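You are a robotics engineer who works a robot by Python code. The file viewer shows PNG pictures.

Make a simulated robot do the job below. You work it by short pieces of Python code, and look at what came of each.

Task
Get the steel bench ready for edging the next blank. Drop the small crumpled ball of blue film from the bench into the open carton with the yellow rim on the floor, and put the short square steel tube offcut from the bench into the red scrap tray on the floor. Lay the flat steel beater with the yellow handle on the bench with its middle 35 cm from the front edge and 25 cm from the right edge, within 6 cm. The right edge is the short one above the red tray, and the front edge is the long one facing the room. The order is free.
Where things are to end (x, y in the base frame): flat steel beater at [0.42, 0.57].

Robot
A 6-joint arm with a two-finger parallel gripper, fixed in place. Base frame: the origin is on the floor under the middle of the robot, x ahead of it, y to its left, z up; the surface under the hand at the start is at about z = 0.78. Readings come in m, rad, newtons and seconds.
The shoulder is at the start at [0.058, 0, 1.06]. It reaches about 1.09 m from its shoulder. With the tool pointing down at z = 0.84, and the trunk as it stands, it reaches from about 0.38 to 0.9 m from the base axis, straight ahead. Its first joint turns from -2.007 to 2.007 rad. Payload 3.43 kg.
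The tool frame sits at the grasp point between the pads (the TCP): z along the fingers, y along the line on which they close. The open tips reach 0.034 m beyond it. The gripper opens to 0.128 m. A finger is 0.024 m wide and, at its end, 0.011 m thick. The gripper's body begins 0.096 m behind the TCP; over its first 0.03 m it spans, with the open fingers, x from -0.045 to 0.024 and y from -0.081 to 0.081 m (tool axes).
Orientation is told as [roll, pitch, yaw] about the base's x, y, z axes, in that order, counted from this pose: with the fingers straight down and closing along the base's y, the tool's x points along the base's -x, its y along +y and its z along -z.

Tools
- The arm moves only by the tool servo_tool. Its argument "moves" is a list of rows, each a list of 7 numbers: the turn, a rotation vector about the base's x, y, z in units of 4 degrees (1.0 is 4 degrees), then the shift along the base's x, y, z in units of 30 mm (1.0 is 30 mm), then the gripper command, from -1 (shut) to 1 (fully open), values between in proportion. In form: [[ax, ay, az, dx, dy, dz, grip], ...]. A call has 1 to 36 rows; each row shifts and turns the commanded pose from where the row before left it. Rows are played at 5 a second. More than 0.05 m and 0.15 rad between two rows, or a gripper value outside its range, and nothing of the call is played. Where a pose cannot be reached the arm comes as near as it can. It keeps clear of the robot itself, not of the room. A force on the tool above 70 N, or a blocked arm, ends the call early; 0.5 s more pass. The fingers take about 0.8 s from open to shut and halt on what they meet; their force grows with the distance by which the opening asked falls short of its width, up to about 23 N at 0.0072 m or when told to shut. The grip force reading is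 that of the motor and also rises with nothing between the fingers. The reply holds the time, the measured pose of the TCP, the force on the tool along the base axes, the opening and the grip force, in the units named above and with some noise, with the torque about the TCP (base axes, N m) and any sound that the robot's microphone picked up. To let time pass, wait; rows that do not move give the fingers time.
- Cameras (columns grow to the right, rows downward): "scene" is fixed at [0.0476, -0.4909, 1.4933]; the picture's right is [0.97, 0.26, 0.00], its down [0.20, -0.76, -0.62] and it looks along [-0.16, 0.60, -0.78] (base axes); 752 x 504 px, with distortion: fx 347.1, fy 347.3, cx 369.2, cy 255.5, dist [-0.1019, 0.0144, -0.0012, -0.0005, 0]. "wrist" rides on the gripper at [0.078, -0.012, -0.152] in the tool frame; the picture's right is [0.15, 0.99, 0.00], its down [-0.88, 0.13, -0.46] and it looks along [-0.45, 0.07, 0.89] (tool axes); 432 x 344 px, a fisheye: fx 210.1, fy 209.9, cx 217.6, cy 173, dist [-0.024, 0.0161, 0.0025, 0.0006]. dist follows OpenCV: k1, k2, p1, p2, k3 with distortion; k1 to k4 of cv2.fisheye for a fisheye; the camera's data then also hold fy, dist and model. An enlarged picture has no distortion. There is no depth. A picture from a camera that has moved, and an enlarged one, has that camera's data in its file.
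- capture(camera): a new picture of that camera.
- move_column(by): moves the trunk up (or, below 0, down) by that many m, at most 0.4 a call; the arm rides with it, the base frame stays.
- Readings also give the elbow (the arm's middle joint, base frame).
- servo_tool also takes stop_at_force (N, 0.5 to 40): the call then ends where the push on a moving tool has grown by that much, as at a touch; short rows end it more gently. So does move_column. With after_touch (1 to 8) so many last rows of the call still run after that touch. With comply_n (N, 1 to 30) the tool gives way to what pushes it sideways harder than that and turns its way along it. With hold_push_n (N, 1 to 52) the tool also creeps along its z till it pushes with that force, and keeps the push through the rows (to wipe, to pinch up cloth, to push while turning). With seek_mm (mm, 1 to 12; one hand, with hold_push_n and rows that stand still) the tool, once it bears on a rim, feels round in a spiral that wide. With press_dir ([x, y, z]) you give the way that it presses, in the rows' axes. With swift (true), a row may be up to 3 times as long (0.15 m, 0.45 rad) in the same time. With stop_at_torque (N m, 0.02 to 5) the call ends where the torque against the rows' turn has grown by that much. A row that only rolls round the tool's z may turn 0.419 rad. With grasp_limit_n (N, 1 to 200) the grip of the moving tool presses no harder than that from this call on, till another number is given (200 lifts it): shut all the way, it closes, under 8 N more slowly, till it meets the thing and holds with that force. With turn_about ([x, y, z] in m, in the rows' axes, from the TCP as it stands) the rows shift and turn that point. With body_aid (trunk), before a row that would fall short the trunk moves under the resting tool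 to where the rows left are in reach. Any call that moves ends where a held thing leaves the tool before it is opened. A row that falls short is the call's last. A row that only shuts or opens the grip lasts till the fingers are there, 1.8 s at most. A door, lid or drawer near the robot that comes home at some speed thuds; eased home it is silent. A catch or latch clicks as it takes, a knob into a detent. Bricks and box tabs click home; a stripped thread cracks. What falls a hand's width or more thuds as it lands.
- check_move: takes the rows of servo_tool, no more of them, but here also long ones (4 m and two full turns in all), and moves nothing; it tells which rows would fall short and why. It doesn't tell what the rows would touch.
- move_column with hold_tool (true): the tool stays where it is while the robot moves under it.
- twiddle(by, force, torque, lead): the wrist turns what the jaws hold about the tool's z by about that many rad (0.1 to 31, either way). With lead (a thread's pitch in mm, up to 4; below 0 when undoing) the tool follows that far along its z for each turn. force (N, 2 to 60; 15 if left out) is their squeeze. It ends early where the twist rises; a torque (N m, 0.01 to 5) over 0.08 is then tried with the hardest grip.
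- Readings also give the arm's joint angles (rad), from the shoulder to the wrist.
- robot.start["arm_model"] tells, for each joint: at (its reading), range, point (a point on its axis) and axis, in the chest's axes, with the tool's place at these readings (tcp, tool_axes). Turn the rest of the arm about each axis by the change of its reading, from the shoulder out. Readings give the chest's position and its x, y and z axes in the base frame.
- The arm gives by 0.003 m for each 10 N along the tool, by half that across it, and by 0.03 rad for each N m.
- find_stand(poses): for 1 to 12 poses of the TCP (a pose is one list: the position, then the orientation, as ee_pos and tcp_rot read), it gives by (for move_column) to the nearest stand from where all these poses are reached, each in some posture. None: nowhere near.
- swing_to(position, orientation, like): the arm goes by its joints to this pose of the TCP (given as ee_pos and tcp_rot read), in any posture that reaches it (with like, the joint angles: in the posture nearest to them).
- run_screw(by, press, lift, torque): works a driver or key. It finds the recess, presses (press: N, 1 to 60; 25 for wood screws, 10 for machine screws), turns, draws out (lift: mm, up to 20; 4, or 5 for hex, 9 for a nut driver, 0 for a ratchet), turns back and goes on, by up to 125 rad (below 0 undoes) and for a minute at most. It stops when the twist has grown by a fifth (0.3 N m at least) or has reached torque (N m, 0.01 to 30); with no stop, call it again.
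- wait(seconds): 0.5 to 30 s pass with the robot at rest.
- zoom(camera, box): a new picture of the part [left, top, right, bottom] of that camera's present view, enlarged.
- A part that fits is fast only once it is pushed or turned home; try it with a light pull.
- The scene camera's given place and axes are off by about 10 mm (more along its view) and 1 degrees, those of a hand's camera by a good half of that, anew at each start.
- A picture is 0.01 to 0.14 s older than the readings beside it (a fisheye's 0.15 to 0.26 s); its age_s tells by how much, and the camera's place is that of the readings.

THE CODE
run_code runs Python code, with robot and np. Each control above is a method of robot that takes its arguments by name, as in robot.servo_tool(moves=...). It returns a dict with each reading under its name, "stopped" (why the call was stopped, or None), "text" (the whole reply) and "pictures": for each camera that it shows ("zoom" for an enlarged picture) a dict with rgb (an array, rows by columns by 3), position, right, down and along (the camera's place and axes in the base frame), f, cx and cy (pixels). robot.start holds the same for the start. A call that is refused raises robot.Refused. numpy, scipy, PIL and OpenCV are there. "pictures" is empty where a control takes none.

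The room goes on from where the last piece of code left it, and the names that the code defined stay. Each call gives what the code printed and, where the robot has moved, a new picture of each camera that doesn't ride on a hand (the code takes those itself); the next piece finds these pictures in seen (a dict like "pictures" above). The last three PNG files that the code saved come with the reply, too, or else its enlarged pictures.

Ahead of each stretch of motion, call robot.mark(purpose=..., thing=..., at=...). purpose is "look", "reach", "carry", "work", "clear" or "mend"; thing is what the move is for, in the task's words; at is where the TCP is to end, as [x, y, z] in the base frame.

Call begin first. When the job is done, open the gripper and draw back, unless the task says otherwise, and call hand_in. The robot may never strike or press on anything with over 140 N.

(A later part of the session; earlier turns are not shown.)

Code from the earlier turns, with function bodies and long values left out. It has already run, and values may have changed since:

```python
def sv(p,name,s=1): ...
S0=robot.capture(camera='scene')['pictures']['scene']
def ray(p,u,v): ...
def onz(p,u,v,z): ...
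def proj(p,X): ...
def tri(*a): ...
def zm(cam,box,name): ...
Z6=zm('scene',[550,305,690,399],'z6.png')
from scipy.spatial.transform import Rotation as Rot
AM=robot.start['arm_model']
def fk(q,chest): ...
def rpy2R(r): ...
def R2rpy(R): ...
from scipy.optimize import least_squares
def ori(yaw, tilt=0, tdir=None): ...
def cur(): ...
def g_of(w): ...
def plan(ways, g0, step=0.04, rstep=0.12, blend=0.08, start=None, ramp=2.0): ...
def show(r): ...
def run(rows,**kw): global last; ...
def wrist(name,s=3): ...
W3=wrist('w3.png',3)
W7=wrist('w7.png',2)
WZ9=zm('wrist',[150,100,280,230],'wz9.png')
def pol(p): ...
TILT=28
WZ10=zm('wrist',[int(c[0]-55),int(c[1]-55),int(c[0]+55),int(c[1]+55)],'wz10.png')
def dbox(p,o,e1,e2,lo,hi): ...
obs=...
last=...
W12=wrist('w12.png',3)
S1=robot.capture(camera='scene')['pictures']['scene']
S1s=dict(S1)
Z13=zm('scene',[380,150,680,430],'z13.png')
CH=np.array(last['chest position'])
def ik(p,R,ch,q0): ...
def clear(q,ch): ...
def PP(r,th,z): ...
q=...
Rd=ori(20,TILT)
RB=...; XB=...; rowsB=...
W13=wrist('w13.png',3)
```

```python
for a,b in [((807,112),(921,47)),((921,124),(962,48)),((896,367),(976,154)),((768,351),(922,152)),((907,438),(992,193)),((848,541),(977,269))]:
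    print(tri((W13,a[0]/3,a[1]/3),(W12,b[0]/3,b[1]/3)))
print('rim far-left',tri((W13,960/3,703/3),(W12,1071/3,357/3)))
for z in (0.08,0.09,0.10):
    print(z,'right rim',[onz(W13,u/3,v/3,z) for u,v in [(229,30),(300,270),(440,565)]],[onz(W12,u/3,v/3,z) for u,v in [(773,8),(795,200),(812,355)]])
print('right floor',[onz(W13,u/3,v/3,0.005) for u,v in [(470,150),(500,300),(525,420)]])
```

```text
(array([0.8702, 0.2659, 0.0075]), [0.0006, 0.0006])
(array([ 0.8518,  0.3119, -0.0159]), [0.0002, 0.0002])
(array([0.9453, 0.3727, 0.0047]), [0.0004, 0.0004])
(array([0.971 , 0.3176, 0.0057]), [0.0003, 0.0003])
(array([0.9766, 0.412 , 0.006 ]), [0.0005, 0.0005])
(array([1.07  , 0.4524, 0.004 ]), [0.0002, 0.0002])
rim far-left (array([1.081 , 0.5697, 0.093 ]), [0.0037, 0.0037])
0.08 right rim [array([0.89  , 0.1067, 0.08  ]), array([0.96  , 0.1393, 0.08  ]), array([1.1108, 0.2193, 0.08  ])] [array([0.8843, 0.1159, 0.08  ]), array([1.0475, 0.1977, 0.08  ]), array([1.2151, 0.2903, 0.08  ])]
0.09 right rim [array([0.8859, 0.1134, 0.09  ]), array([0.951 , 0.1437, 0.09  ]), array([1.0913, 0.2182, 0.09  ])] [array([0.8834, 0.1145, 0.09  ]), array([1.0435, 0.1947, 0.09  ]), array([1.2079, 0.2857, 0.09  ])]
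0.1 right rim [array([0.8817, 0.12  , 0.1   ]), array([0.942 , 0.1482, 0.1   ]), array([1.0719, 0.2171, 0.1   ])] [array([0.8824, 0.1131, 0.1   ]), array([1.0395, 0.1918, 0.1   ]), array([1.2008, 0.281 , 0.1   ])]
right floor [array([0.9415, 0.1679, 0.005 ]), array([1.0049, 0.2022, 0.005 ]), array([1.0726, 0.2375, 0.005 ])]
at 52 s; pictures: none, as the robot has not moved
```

```python
rows,_,_=plan([([0.959,0.260,0.060],Rd,-1)],-1,step=0.022,ramp=1.5)
run(rows)
r=run([[0,0,0,0,0,-0.005/0.03,-1]]*4,stop_at_force=3)
print(r['text'])
W14=wrist('w14.png',2)
```

```text
{'stopped': None, 't': 53.8, 'ee_pos': [0.9582, 0.258, 0.0586], 'tcp_rot': [-0.001, -0.49, 0.348], 'contact_force': [1.0, -0.9, -2.0], 'moment': [0.04, 0.01, -0.03], 'width': 0.0377, 'grip_force': 18.4, 'joint angles': [-0.312, 1.67, 0.0, 0.782, 0.091, 0.201, -0.122], 'chest position': [0.1691, -0.0003, 0.6613]}
{'stopped': "stopped in row 4: the force on the tool changed by as much as was asked; the commanded pose now lies on the row's line, as far along as the tool got", 't': 55.2, 'ee_pos': [0.9584, 0.2581, 0.0452], 'tcp_rot': [-0.001, -0.49, 0.348], 'contact_force': [0.3, 0.9, 1.4], 'moment': [0.01, 0.05, -0.03], 'width': 0.0377, 'grip_force': 18.5, 'joint angles': [-0.311, 1.717, 0.0, 0.716, 0.084, 0.218, -0.115], 'chest position': [0.169, -0.0004, 0.6613]}
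t: 55.2
ee_pos: [0.9584, 0.2581, 0.0452]
tcp_rot: [-0.001, -0.49, 0.348]
contact_force: [0.3, 0.9, 1.4]
moment: [0.01, 0.05, -0.03]
width: 0.0377
grip_force: 18.5
joint angles: [-0.311, 1.717, 0.0, 0.716, 0.084, 0.218, -0.115]
elbow: [0.5633, 0.125, 0.5614]
joints allow a turn about the tool's z of: [3.142, -2.793]
trunk travel left (down, up): [-0.176, 0.614]
chest position: [0.169, -0.0004, 0.6613]
chest axes: [[1.0, 0.0, -0.0001], [0.0, 1.0, -0.0001], [0.0001, 0.0001, 1.0]]
stopped in row 4: the force on the tool changed by as much as was asked; the commanded pose now lies on the row's line, as far along as the tool got
at 55 s; pictures: scene, w14.png
```

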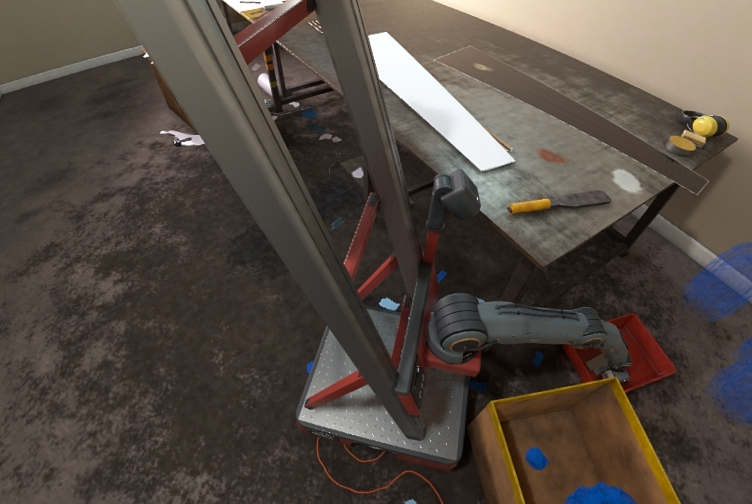

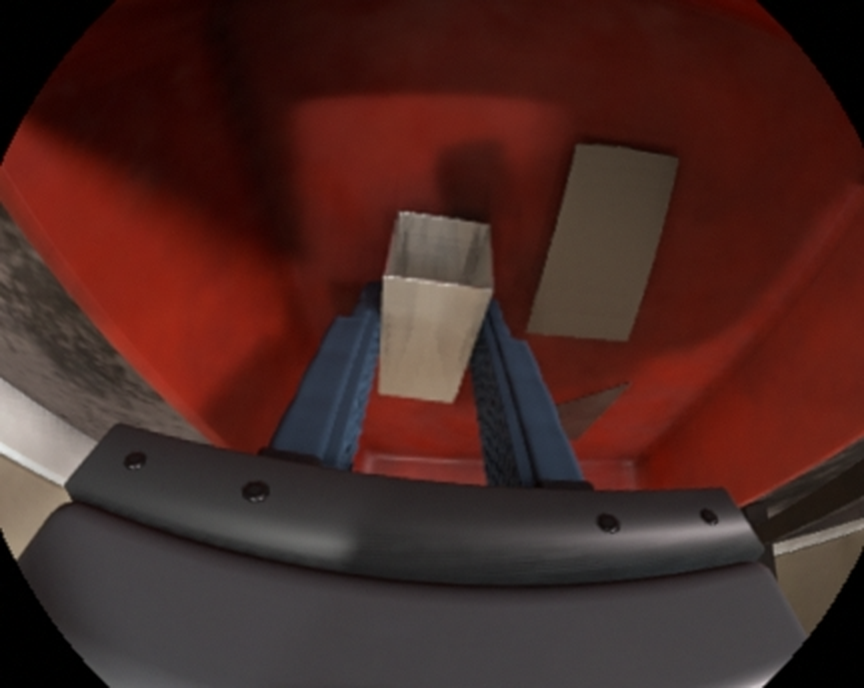

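```python
go=g_of(0.064)
p0,_=cur()
rowsC,XC,RC=plan([(p0+[0,0.002,0.08],Rd,go),(PP(0.84,17,0.185),ori(19,TILT),go),(PP(0.845,8.5,0.30),ori(14,TILT),go),(PP(0.75,4,0.52),ori(14,18),g_of(0.095))],go,step=0.035,blend=0.06)
q=np.array(last['joint angles']);m=[]
for p_,R_ in zip(XC,RC):
    q,e=ik(p_,R_.as_matrix(),CH,q);m.append(list(clear(q,CH).values())+[e,q[4],q[5]])
print(np.array(m))
for dz in np.linspace(0,0.4,6):
    ch=CH+[-0.2765*dz,0,dz];q,e=ik(XC[-1]+[0,0,dz],RC[-1].as_matrix(),ch,q);print(dz,e,clear(q,ch))
mm=np.array(m)
assert mm[:,:3].min()>0.028 and mm[:,3].max()<1e-3
robot.mark(purpose='clear',thing='short square steel tube offcut',at=[float(x) for x in XC[-1]])
r=run([[0,0,0,0,0,0,go]]*3+rowsC);print(r['text'])
W15=wrist('w15.png',3)
```

```text
[[0.087  0.069  0.042  0.     0.0756 0.2134]
 [0.083  0.069  0.043  0.     0.0788 0.2051]
 [0.069  0.068  0.048  0.     0.0867 0.188 ]
 [0.054  0.069  0.059  0.     0.0949 0.1795]
 [0.042  0.07   0.07   0.     0.0926 0.1888]
 [0.035  0.075  0.079  0.     0.0978 0.2077]
 [0.032  0.082  0.068  0.     0.1143 0.2206]
 [0.032  0.09   0.057  0.     0.1376 0.2339]
 [0.034  0.098  0.052  0.     0.1551 0.2524]
 [0.037  0.105  0.049  0.     0.166  0.2726]
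 [0.039  0.111  0.052  0.     0.168  0.2903]
 [0.041  0.116  0.068  0.     0.162  0.3422]
 [0.043  0.119  0.091  0.     0.1504 0.3873]
 [0.046  0.124  0.119  0.     0.1381 0.4358]
 [0.049  0.129  0.151  0.     0.1262 0.4896]
 [0.053  0.135  0.183  0.     0.115  0.5481]
 [0.058  0.141  0.211  0.     0.1046 0.6109]
 [0.063  0.146  0.231  0.     0.0973 0.6606]
 [0.064  0.147  0.237  0.     0.095  0.6777]]
0.0 4.2799929249574573e-14 {'top': 0.064, 'frame': 0.147, 'carton': 0.237}
0.08 3.1751750795867976e-14 {'top': 0.097, 'frame': 0.177, 'carton': 0.316}
0.16 2.567153413628747e-13 {'top': 0.146, 'frame': 0.219, 'carton': 0.395}
0.24 2.7172564356808324e-12 {'top': 0.204, 'frame': 0.271, 'carton': 0.474}
0.32 4.7455054818512856e-11 {'top': 0.267, 'frame': 0.329, 'carton': 0.553}
0.4 1.5916638665391848e-09 {'top': 0.333, 'frame': 0.39, 'carton': 0.633}
{'stopped': None, 't': 60.9, 'ee_pos': [0.9176, 0.0537, 0.5198], 'tcp_rot': [-0.003, -0.313, 0.249], 'contact_force': [0.7, 0.7, -0.4], 'moment': [-0.03, 0.02, 0.02], 'width': 0.0949, 'grip_force': 0.1, 'joint angles': [-0.051, 0.696, 0.0, 1.459, 0.096, 0.677, -0.264], 'chest position': [0.169, -0.0004, 0.6614]}
t: 60.9
ee_pos: [0.9176, 0.0537, 0.5198]
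tcp_rot: [-0.003, -0.313, 0.249]
contact_force: [0.7, 0.7, -0.4]
moment: [-0.03, 0.02, 0.02]
width: 0.0949
grip_force: 0.1
joint angles: [-0.051, 0.696, 0.0, 1.459, 0.096, 0.677, -0.264]
elbow: [0.4714, 0.0147, 0.9596]
joints allow a turn about the tool's z of: [3.142, -2.618]
trunk travel left (down, up): [-0.176, 0.614]
chest position: [0.169, -0.0004, 0.6614]
chest axes: [[1.0, 0.0, -0.0001], [0.0, 1.0, 0.0], [0.0001, 0.0, 1.0]]
at 61 s; pictures: scene, w15.png
```

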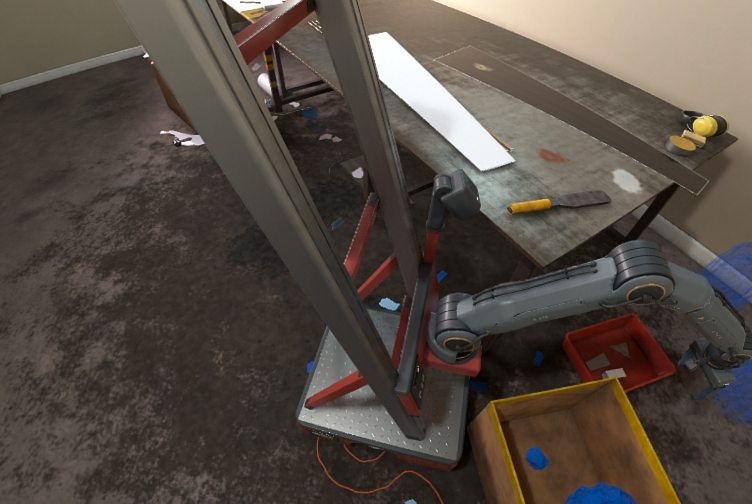

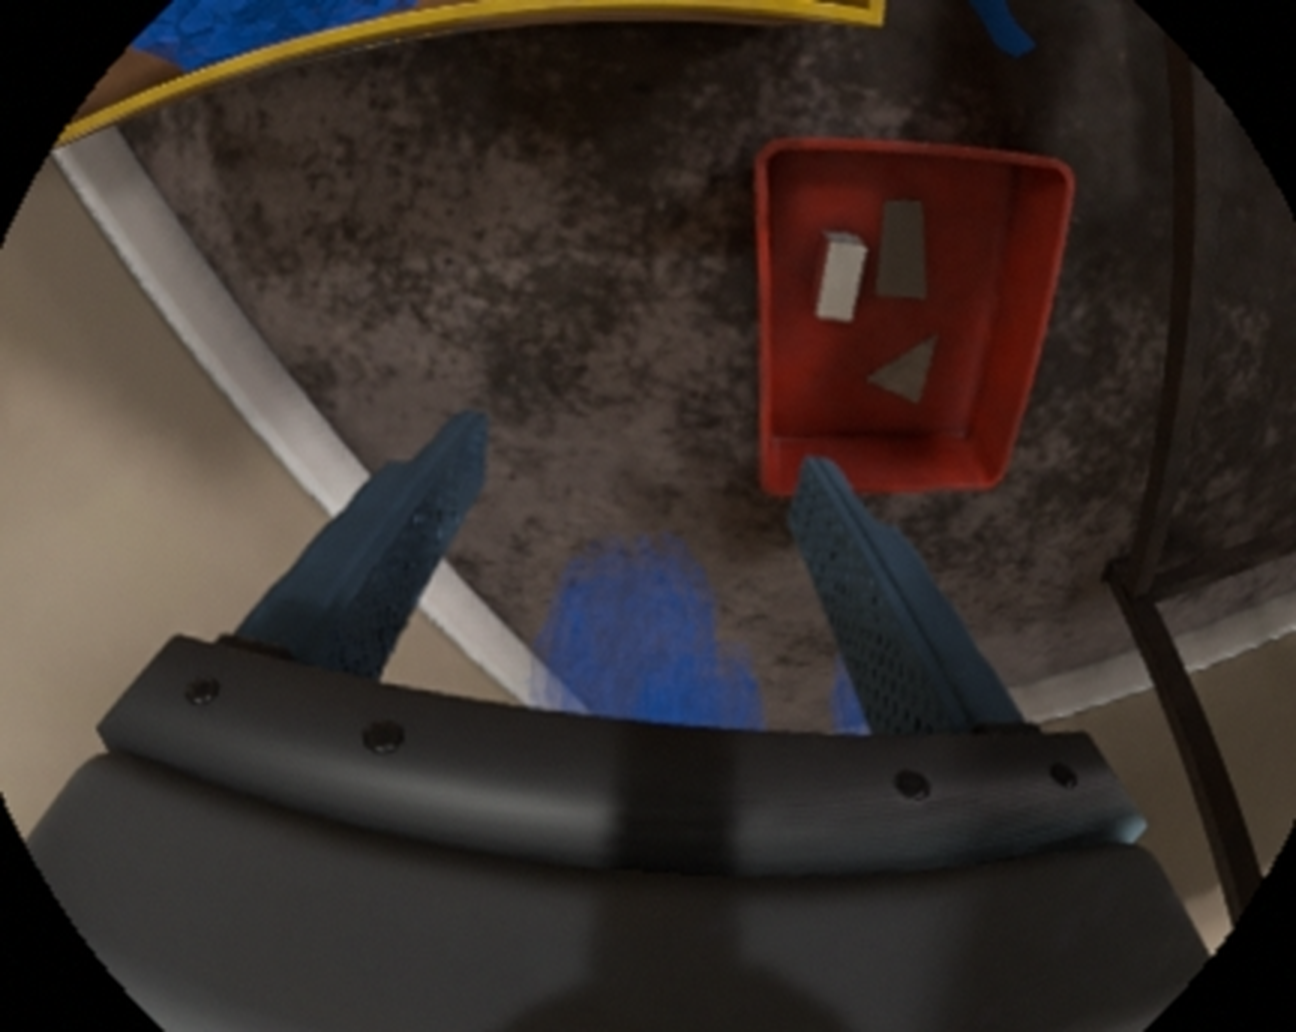

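```python
hb=np.array([np.cos(np.radians(27)),np.sin(np.radians(27)),0]);E0=np.array([0.2595,0.3163,0])
Gb=E0+0.212*hb;Gb[2]=0.818
robot.mark(purpose='reach',thing='flat steel beater with the yellow handle',at=[float(x) for x in Gb])
last=robot.move_column(by=0.4);show(last)
gb=g_of(0.095)
rows,XP,RP=plan([(Gb+[0.06,-0.05,0.10],ori(27,2),gb),(Gb+[0,0,0.08],ori(27),gb)],gb,step=0.045,blend=0.06)
t=robot.check_move(moves=rows)['text'];print(len(rows),t)
assert last['stopped'] is None and last['ee_pos'][2]>0.9 and 'every row' in t
run(rows)
W16=wrist('w16.png',3)
Z15=zm('scene',[495,165,625,252],'z15.png')
WZ11=zm('wrist',[130,20,310,230],'wz11.png');sv(WZ11,'wz11.png',2)
```

```text
{'stopped': None, 't': 66.6, 'ee_pos': [0.9177, 0.0529, 0.9195], 'tcp_rot': [-0.003, -0.313, 0.249], 'contact_force': [0.3, 0.3, -0.5], 'moment': [-0.01, 0.0, -0.02], 'width': 0.0949, 'grip_force': 0.0, 'joint angles': [-0.045, 0.993, 0.0, 0.906, 0.077, 0.935, -0.241], 'chest position': [0.0587, 0.0006, 1.0607]}
16 every row is in reach
{'stopped': None, 't': 70.4, 'ee_pos': [0.4473, 0.4123, 0.8975], 'tcp_rot': [0.003, -0.002, 0.473], 'contact_force': [0.2, -0.2, 0.7], 'moment': [0.0, 0.0, -0.01], 'width': 0.0949, 'grip_force': 0.0, 'joint angles': [-0.812, 0.496, 0.0, 1.838, 0.003, 0.806, 0.339], 'chest position': [0.0589, 0.0007, 1.0606]}
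at 70 s; pictures: scene, w16.png, z15.png, wz11.png
```

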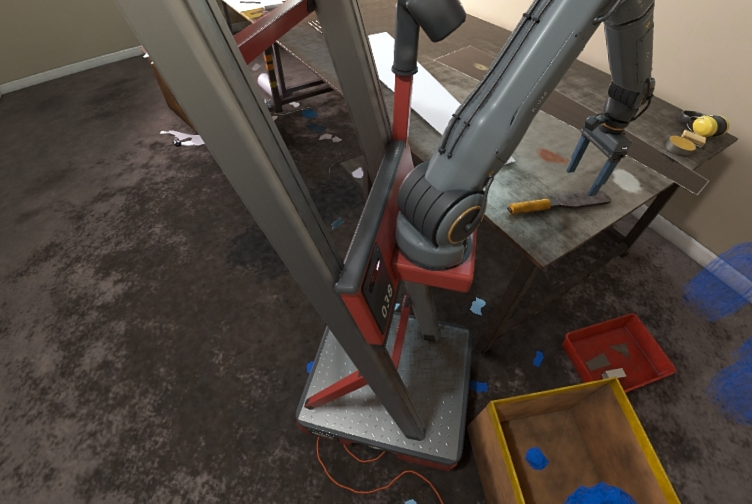

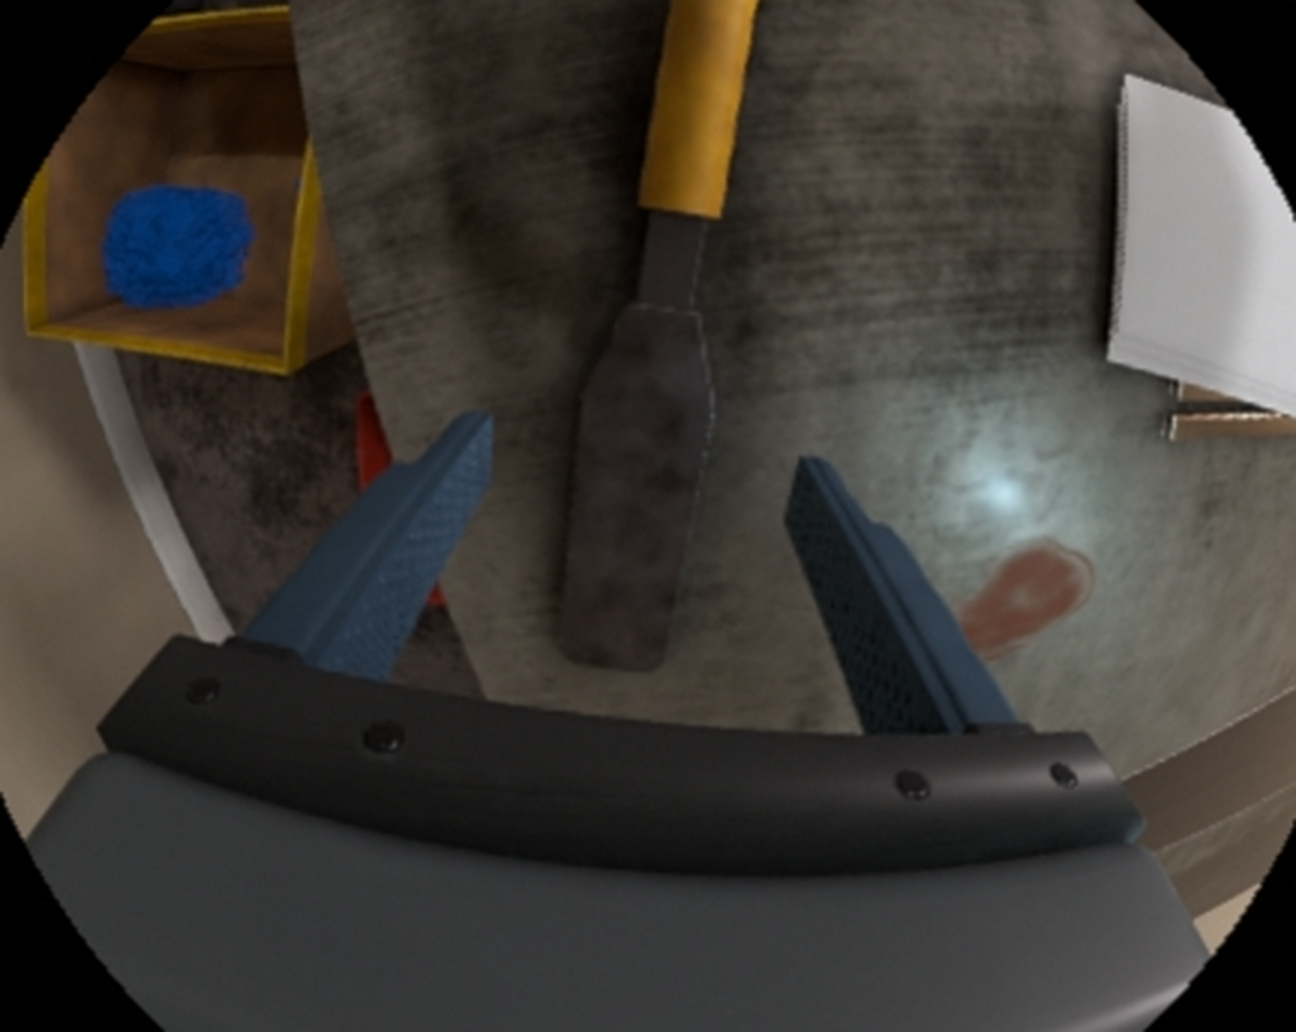

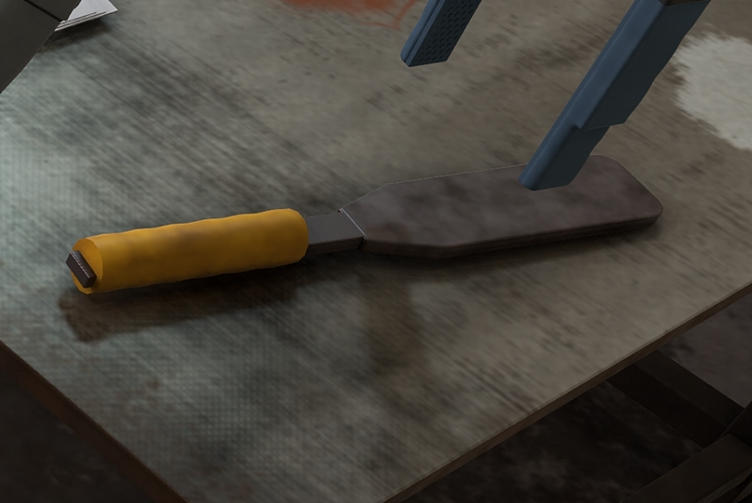

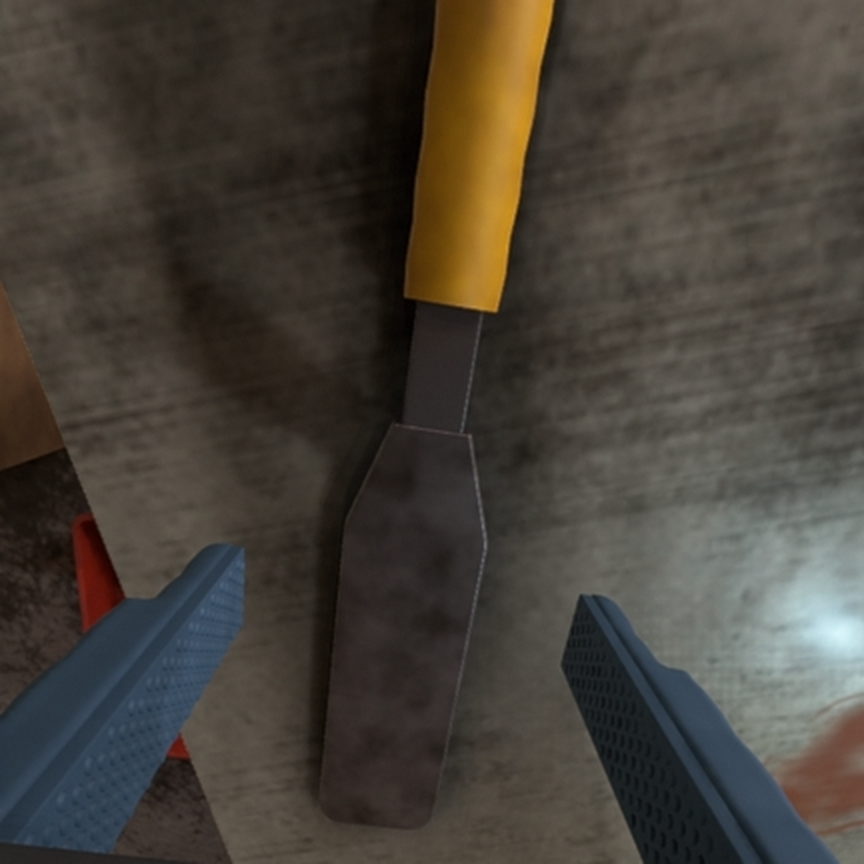

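```python
nb=np.array([-hb[1],hb[0],0])
def sb(X): return np.array([(X-E0)@hb,(X-E0)@nb,X[2]])
for n,a,b in [('neck L',(471,434),(341,209)),('neck R',(394,424),(366,238)),('shoulder L',(487,545),(389,184)),('shoulder R',(345,520),(441,247)),('tip',(375,827),(638,182))]:
    X,e=tri((WZ11,a[0]/2,a[1]/2),(Z15,*b));print(n,X,sb(X),e)
for n,a,b in [('neck L',(471,434),(W7,313/2,429/2)),('shoulder L',(487,545),(W7,363/2,416/2)),('shoulder L',(487,545),(WZ9,235/2,709/2)),('neck L',(471,434),(WZ9,77/2,749/2)),('shoulder L',(487,545),(W3,307/3,130/3)),('shoulder L',(487,545),(WZ10,250/2,842/2))]:
    X,e=tri((WZ11,a[0]/2,a[1]/2),b);print(n,X,sb(X),e)
for uv in [(345,520),(333,660),(321,800),(487,545),(462,680),(436,810),(405,297),(497,312)]: print(uv,sb(onz(WZ11,uv[0]/2,uv[1]/2,0.797)))
p,R=cur()
for uv in [(244,547),(582,595),(243,622),(562,665)]:
    X=onz(WZ11,uv[0]/2,uv[1]/2,p[2]-0.034);print('tip',sb(X)-sb(p))
Z16=zm('scene',[545,185,615,222],'z16.png');sv(Z16,'z16.png',2)
```

```text
neck L [0.4035 0.4046 0.7991] [0.1684 0.0133 0.7991] [0.0004, 0.0004]
neck R [0.4154 0.3803 0.8007] [ 0.168  -0.0137  0.8007] [0.0008, 0.0008]
shoulder L [0.4326 0.435  0.7985] [0.2082 0.0272 0.7985] [0.0002, 0.0002]
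shoulder R [0.4555 0.3846 0.7998] [ 0.2056 -0.0281  0.7998] [0.0003, 0.0003]
tip [0.5767 0.479  0.7954] [0.3564 0.001  0.7954] [0.001, 0.001]
neck L [0.4013 0.404  0.8039] [0.1662 0.0138 0.8039] [0.0014, 0.0014]
shoulder L [0.4307 0.4346 0.8   ] [0.2063 0.0277 0.8   ] [0.0014, 0.0014]
shoulder L [0.4321 0.4349 0.7991] [0.2076 0.0273 0.7991] [0.0002, 0.0002]
neck L [0.4032 0.4046 0.8   ] [0.1682 0.0134 0.8   ] [0.0002, 0.0002]
shoulder L [0.4318 0.4348 0.8   ] [0.2073 0.0274 0.8   ] [0.0004, 0.0004]
shoulder L [0.4325 0.4356 0.7952] [0.2082 0.0277 0.7952] [0.0007, 0.0007]
(345, 520) [ 0.2066 -0.0285  0.797 ]
(333, 660) [ 0.2677 -0.0278  0.797 ]
(321, 800) [ 0.3434 -0.0269  0.797 ]
(487, 545) [0.2085 0.0276 0.797 ]
(462, 680) [0.2693 0.0284 0.797 ]
(436, 810) [0.3415 0.0285 0.797 ]
(405, 297) [ 0.1286 -0.0159  0.797 ]
(497, 312) [0.1284 0.0154 0.797 ]
tip [-0.0111 -0.0524 -0.034 ]
tip [-0.0107  0.0484 -0.034 ]
tip [ 0.0128 -0.0521 -0.034 ]
tip [ 0.0132  0.0482 -0.034 ]
at 70 s; pictures: z16.png
```

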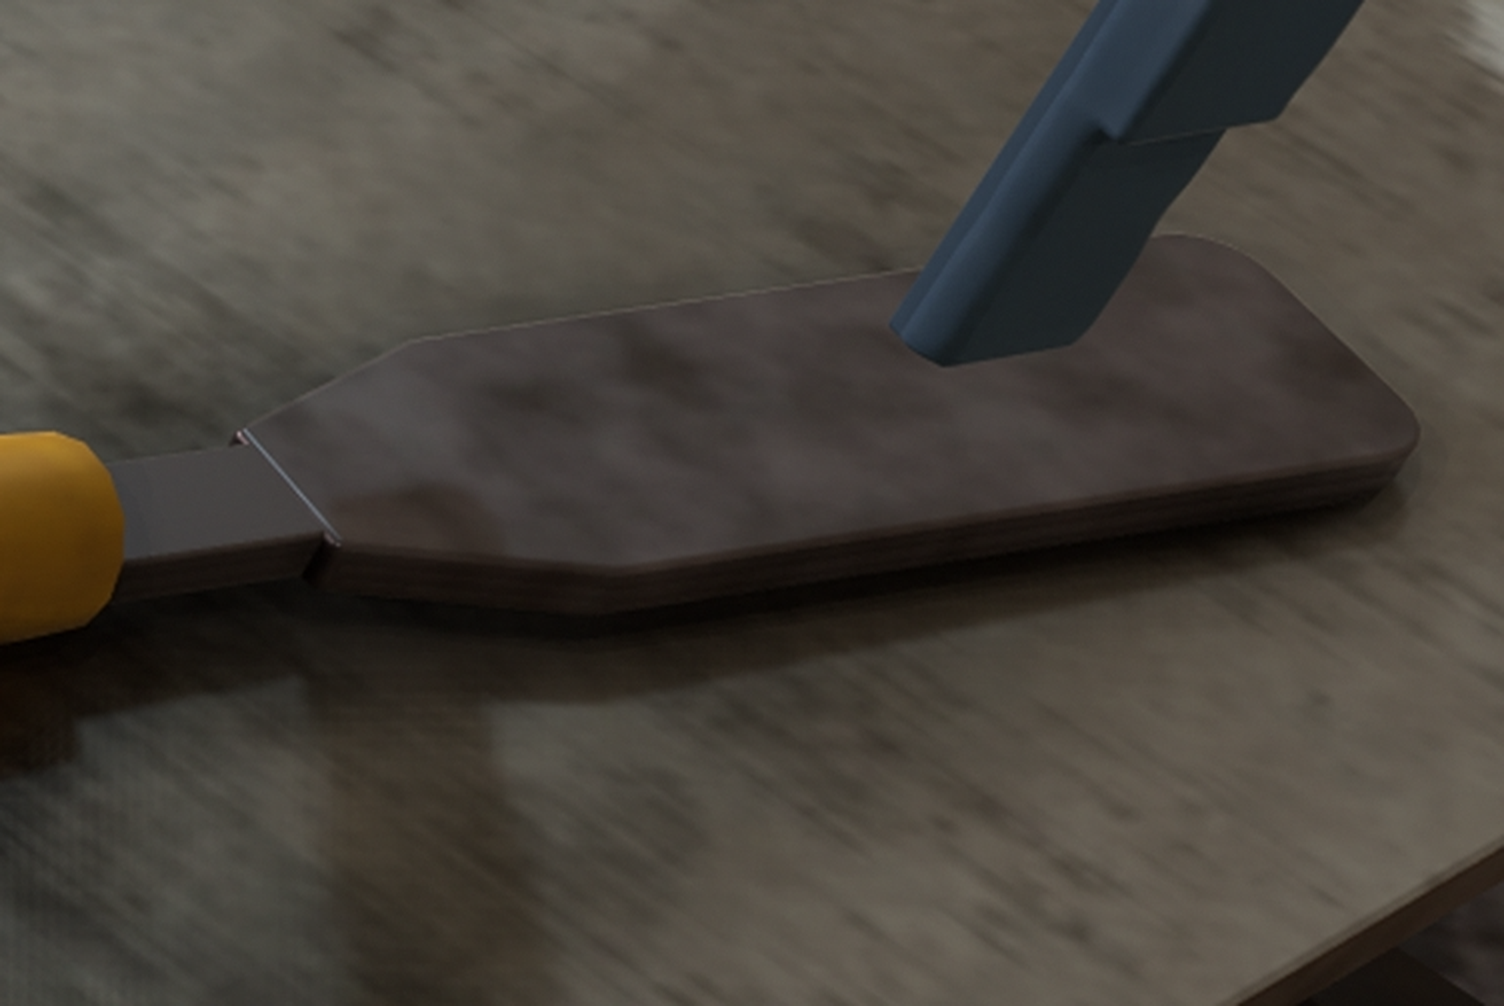

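```python
Gb=E0+0.217*hb+0.0015*nb;Gb[2]=0.8180
robot.mark(purpose='reach',thing='flat steel beater with the yellow handle',at=[float(x) for x in Gb])
rows,XP,RP=plan([(Gb,ori(27),g_of(0.08))],gb,step=0.02)
r=run(rows)
assert r['stopped'] is None
run([[0,0,0,0,0,0,-1]],grasp_limit_n=200)
W17=wrist('w17.png',2)
Z17=zm('scene',[495,165,625,252],'z17.png')
```

```text
{'stopped': None, 't': 72.0, 'ee_pos': [0.4532, 0.4169, 0.8195], 'tcp_rot': [0.002, 0.001, 0.47], 'contact_force': [0.9, 1.1, -0.2], 'moment': [-0.01, -0.02, 0.02], 'width': 0.0808, 'grip_force': 0.0, 'joint angles': [-0.812, 0.634, 0.0, 1.838, 0.005, 0.674, 0.337], 'chest position': [0.0589, 0.0007, 1.0606]}
{'stopped': None, 't': 73.2, 'ee_pos': [0.453, 0.4171, 0.819], 'tcp_rot': [0.002, 0.001, 0.47], 'contact_force': [-0.4, -0.5, 0.0], 'moment': [0.04, -0.04, -0.08], 'width': 0.0558, 'grip_force': 23.1, 'joint angles': [-0.812, 0.634, 0.0, 1.836, 0.003, 0.674, 0.339], 'chest position': [0.0589, 0.0007, 1.0606]}
at 73 s; pictures: scene, w17.png, z17.png
```

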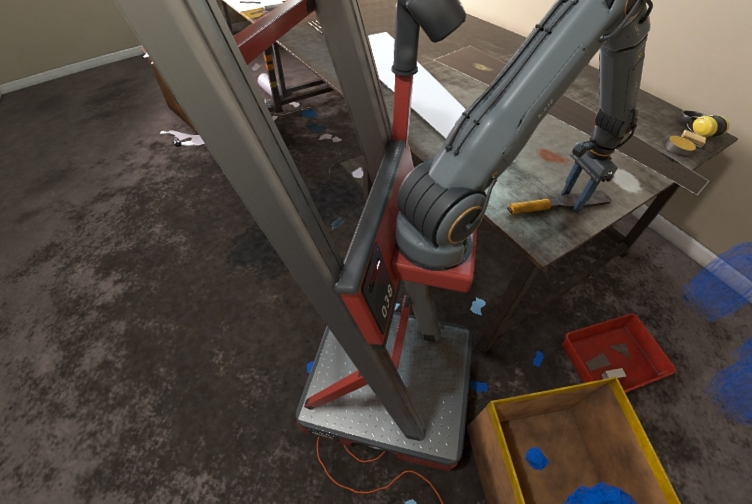

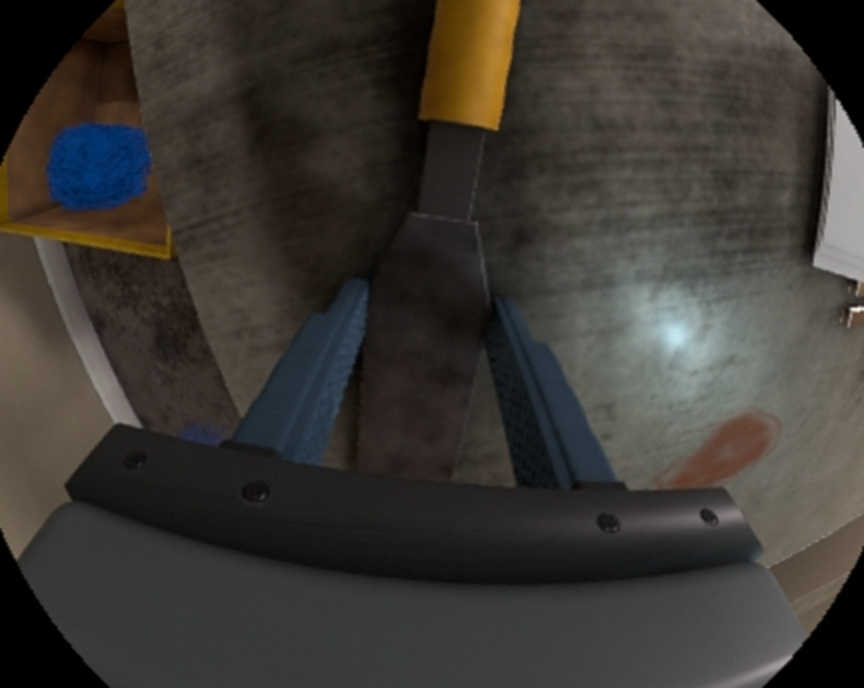

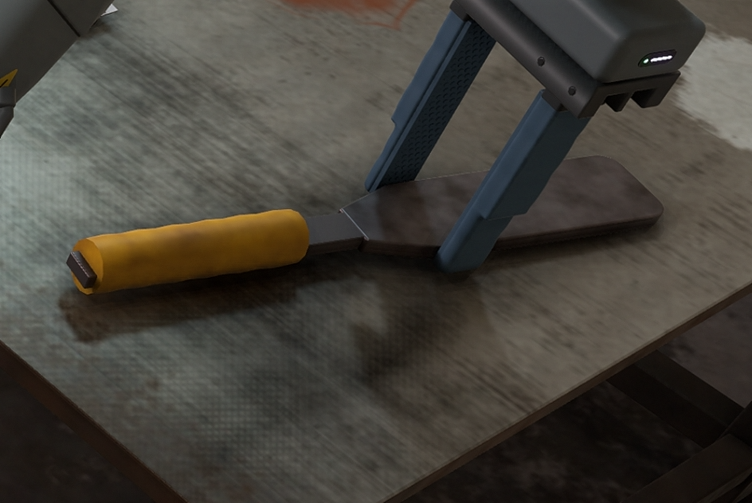

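```python
h45=np.array([np.cos(np.radians(45.5)),np.sin(np.radians(45.5)),0])
Tb=np.array([0.42,0.57,0])+(0.217-0.178)*h45;Tb[2]=0.819
robot.mark(purpose='carry',thing='flat steel beater with the yellow handle',at=[float(x) for x in Tb])
p0,_=cur()
rows,XP,RP=plan([(p0+[0,0,0.028],ori(27),-1)],-1,step=0.01)
r=run(rows);print(r['text'])
W18=wrist('w18.png',2)
Z18=zm('scene',[495,165,625,252],'z18.png')
```

```text
{'stopped': None, 't': 74.6, 'ee_pos': [0.4534, 0.418, 0.8474], 'tcp_rot': [0.002, 0.003, 0.47], 'contact_force': [-0.1, 0.4, -9.8], 'moment': [0.02, 0.0, 0.02], 'width': 0.0558, 'grip_force': 23.0, 'joint angles': [-0.812, 0.588, 0.0, 1.833, 0.003, 0.723, 0.339], 'chest position': [0.0591, 0.0009, 1.0605]}
t: 74.6
ee_pos: [0.4534, 0.418, 0.8474]
tcp_rot: [0.002, 0.003, 0.47]
contact_force: [-0.1, 0.4, -9.8]
moment: [0.02, 0.0, 0.02]
width: 0.0558
grip_force: 23.0
joint angles: [-0.812, 0.588, 0.0, 1.833, 0.003, 0.723, 0.339]
elbow: [0.244, 0.1938, 1.386]
joints allow a turn about the tool's z of: [2.618, -3.316]
trunk travel left (down, up): [-0.576, 0.214]
chest position: [0.0591, 0.0009, 1.0605]
chest axes: [[1.0, 0.0, -0.0002], [0.0, 1.0, -0.0003], [0.0002, 0.0003, 1.0]]
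at 75 s; pictures: scene, w18.png, z18.png
```

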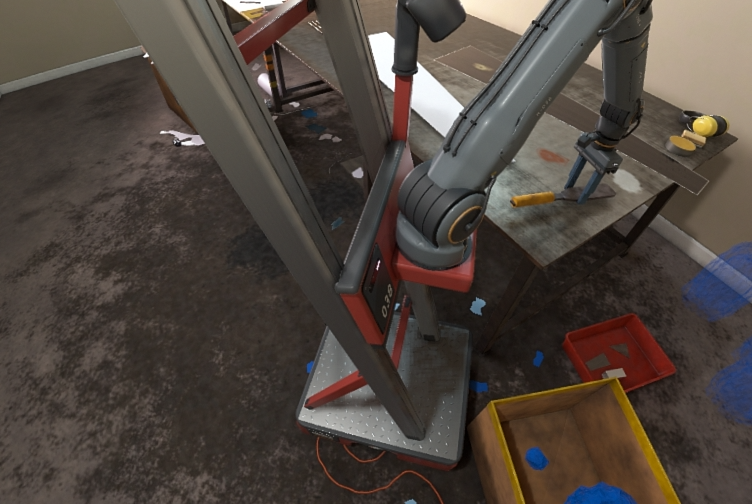

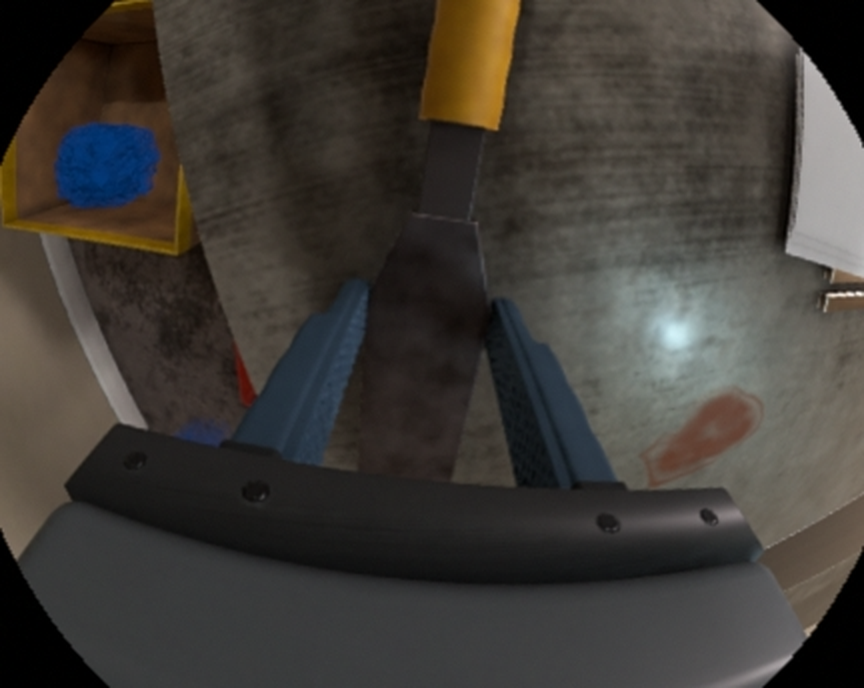

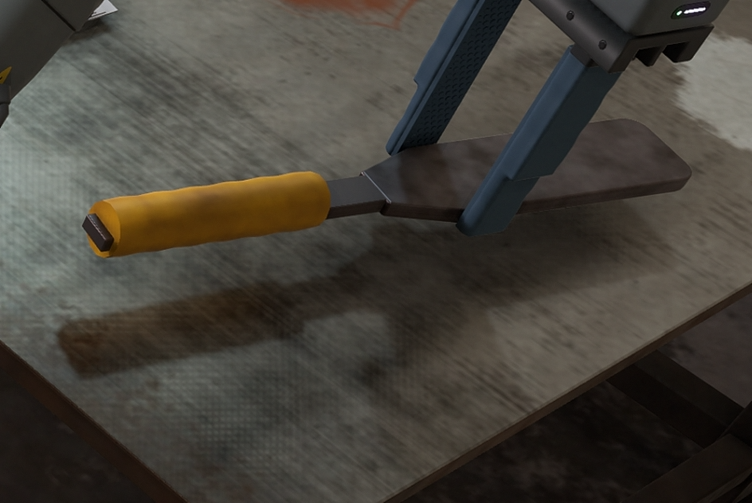

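```python
Rb=ori(45.5)
rows,XP,RP=plan([(Tb+[0,0,0.036],Rb,-1),(Tb+[0,0,0.009],Rb,-1)],-1,step=0.024,blend=0.02)
r=run(rows)
assert r['stopped'] is None
r=run([[0,0,0,0,0,-0.004/0.03,-1]]*4,stop_at_force=7);print(r['text'])
W19=wrist('w19.png',2)
Z19=zm('scene',[480,110,640,217],'z19.png')
```

```text
{'stopped': None, 't': 77.4, 'ee_pos': [0.4466, 0.5965, 0.8273], 'tcp_rot': [-0.003, -0.003, 0.793], 'contact_force': [0.3, 0.4, -9.5], 'moment': [-0.02, -0.03, 0.0], 'width': 0.0558, 'grip_force': 22.9, 'joint angles': [-0.995, 0.88, 0.0, 1.33, -0.005, 0.929, 0.204], 'chest position': [0.059, 0.0011, 1.0605]}
{'stopped': "stopped in row 4: the force on the tool changed by as much as was asked; the commanded pose now lies on the row's line, as far along as the tool got", 't': 78.8, 'ee_pos': [0.447, 0.5963, 0.8196], 'tcp_rot': [-0.003, -0.001, 0.793], 'contact_force': [1.4, -0.5, -8.3], 'moment': [0.09, -0.05, 0.01], 'width': 0.0558, 'grip_force': 22.9, 'joint angles': [-0.995, 0.89, 0.0, 1.33, -0.005, 0.922, 0.206], 'chest position': [0.059, 0.001, 1.0605]}
t: 78.8
ee_pos: [0.447, 0.5963, 0.8196]
tcp_rot: [-0.003, -0.001, 0.793]
contact_force: [1.4, -0.5, -8.3]
moment: [0.09, -0.05, 0.01]
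width: 0.0558
grip_force: 22.9
joint angles: [-0.995, 0.89, 0.0, 1.33, -0.005, 0.922, 0.206]
elbow: [0.2484, 0.2944, 1.2944]
joints allow a turn about the tool's z of: [2.793, -3.142]
trunk travel left (down, up): [-0.575, 0.215]
chest position: [0.059, 0.001, 1.0605]
chest axes: [[1.0, 0.0, -0.0002], [0.0, 1.0, -0.0004], [0.0002, 0.0004, 1.0]]
stopped in row 4: the force on the tool changed by as much as was asked; the commanded pose now lies on the row's line, as far along as the tool got
at 79 s; pictures: scene, w19.png, z19.png
```

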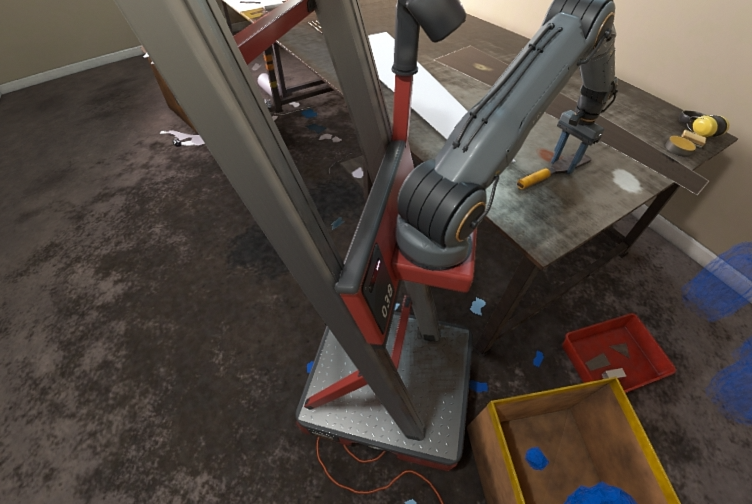

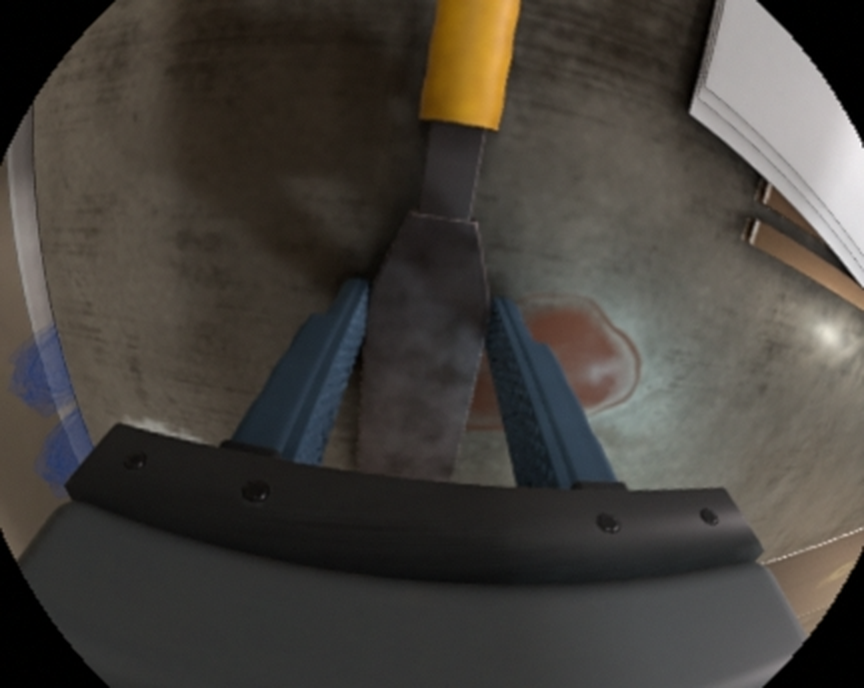

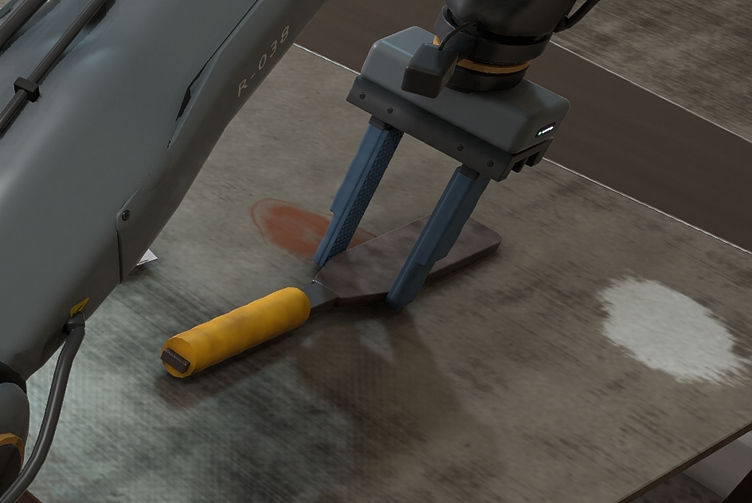

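```python
p0,_=cur()
endp=p0+np.array([-0.02,-0.02,0.20])
rows,XP,RP=plan([(p0+[0,0,0.07],Rb,1),(endp,Rb,1)],g_of(0.09),step=0.04,blend=0.03)
robot.mark(purpose='clear',thing='flat steel beater with the yellow handle',at=[float(x) for x in endp])
r=run([[0,0,0,0,0,-0.001/0.03,g_of(0.075)],[0,0,0,0,0,0,g_of(0.085)],[0,0,0,0,0,0,g_of(0.09)],[0,0,0,0,0,0,g_of(0.09)]]+rows);print(r['text'])
W20=wrist('w20.png',3)
Z20=zm('scene',[480,110,640,217],'z20.png')
Z21=zm('scene',[452,290,752,504],'z21.png')
```

```text
{'stopped': None, 't': 81.9, 'ee_pos': [0.4264, 0.5779, 1.0192], 'tcp_rot': [-0.003, -0.001, 0.793], 'contact_force': [-1.0, 0.0, 0.4], 'moment': [-0.02, -0.03, -0.02], 'width': 0.1267, 'grip_force': 0.1, 'joint angles': [-1.005, 0.616, 0.0, 1.312, -0.003, 1.213, 0.213], 'chest position': [0.0589, 0.0008, 1.0605]}
t: 81.9
ee_pos: [0.4264, 0.5779, 1.0192]
tcp_rot: [-0.003, -0.001, 0.793]
contact_force: [-1.0, 0.0, 0.4]
moment: [-0.02, -0.03, -0.02]
width: 0.1267
grip_force: 0.1
joint angles: [-1.005, 0.616, 0.0, 1.312, -0.003, 1.213, 0.213]
elbow: [0.2068, 0.2314, 1.3808]
joints allow a turn about the tool's z of: [2.793, -3.142]
trunk travel left (down, up): [-0.575, 0.215]
chest position: [0.0589, 0.0008, 1.0605]
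chest axes: [[1.0, 0.0, 0.0], [0.0, 1.0, -0.0002], [0.0, 0.0002, 1.0]]
at 82 s; pictures: scene, w20.png, z20.png, z21.png
```

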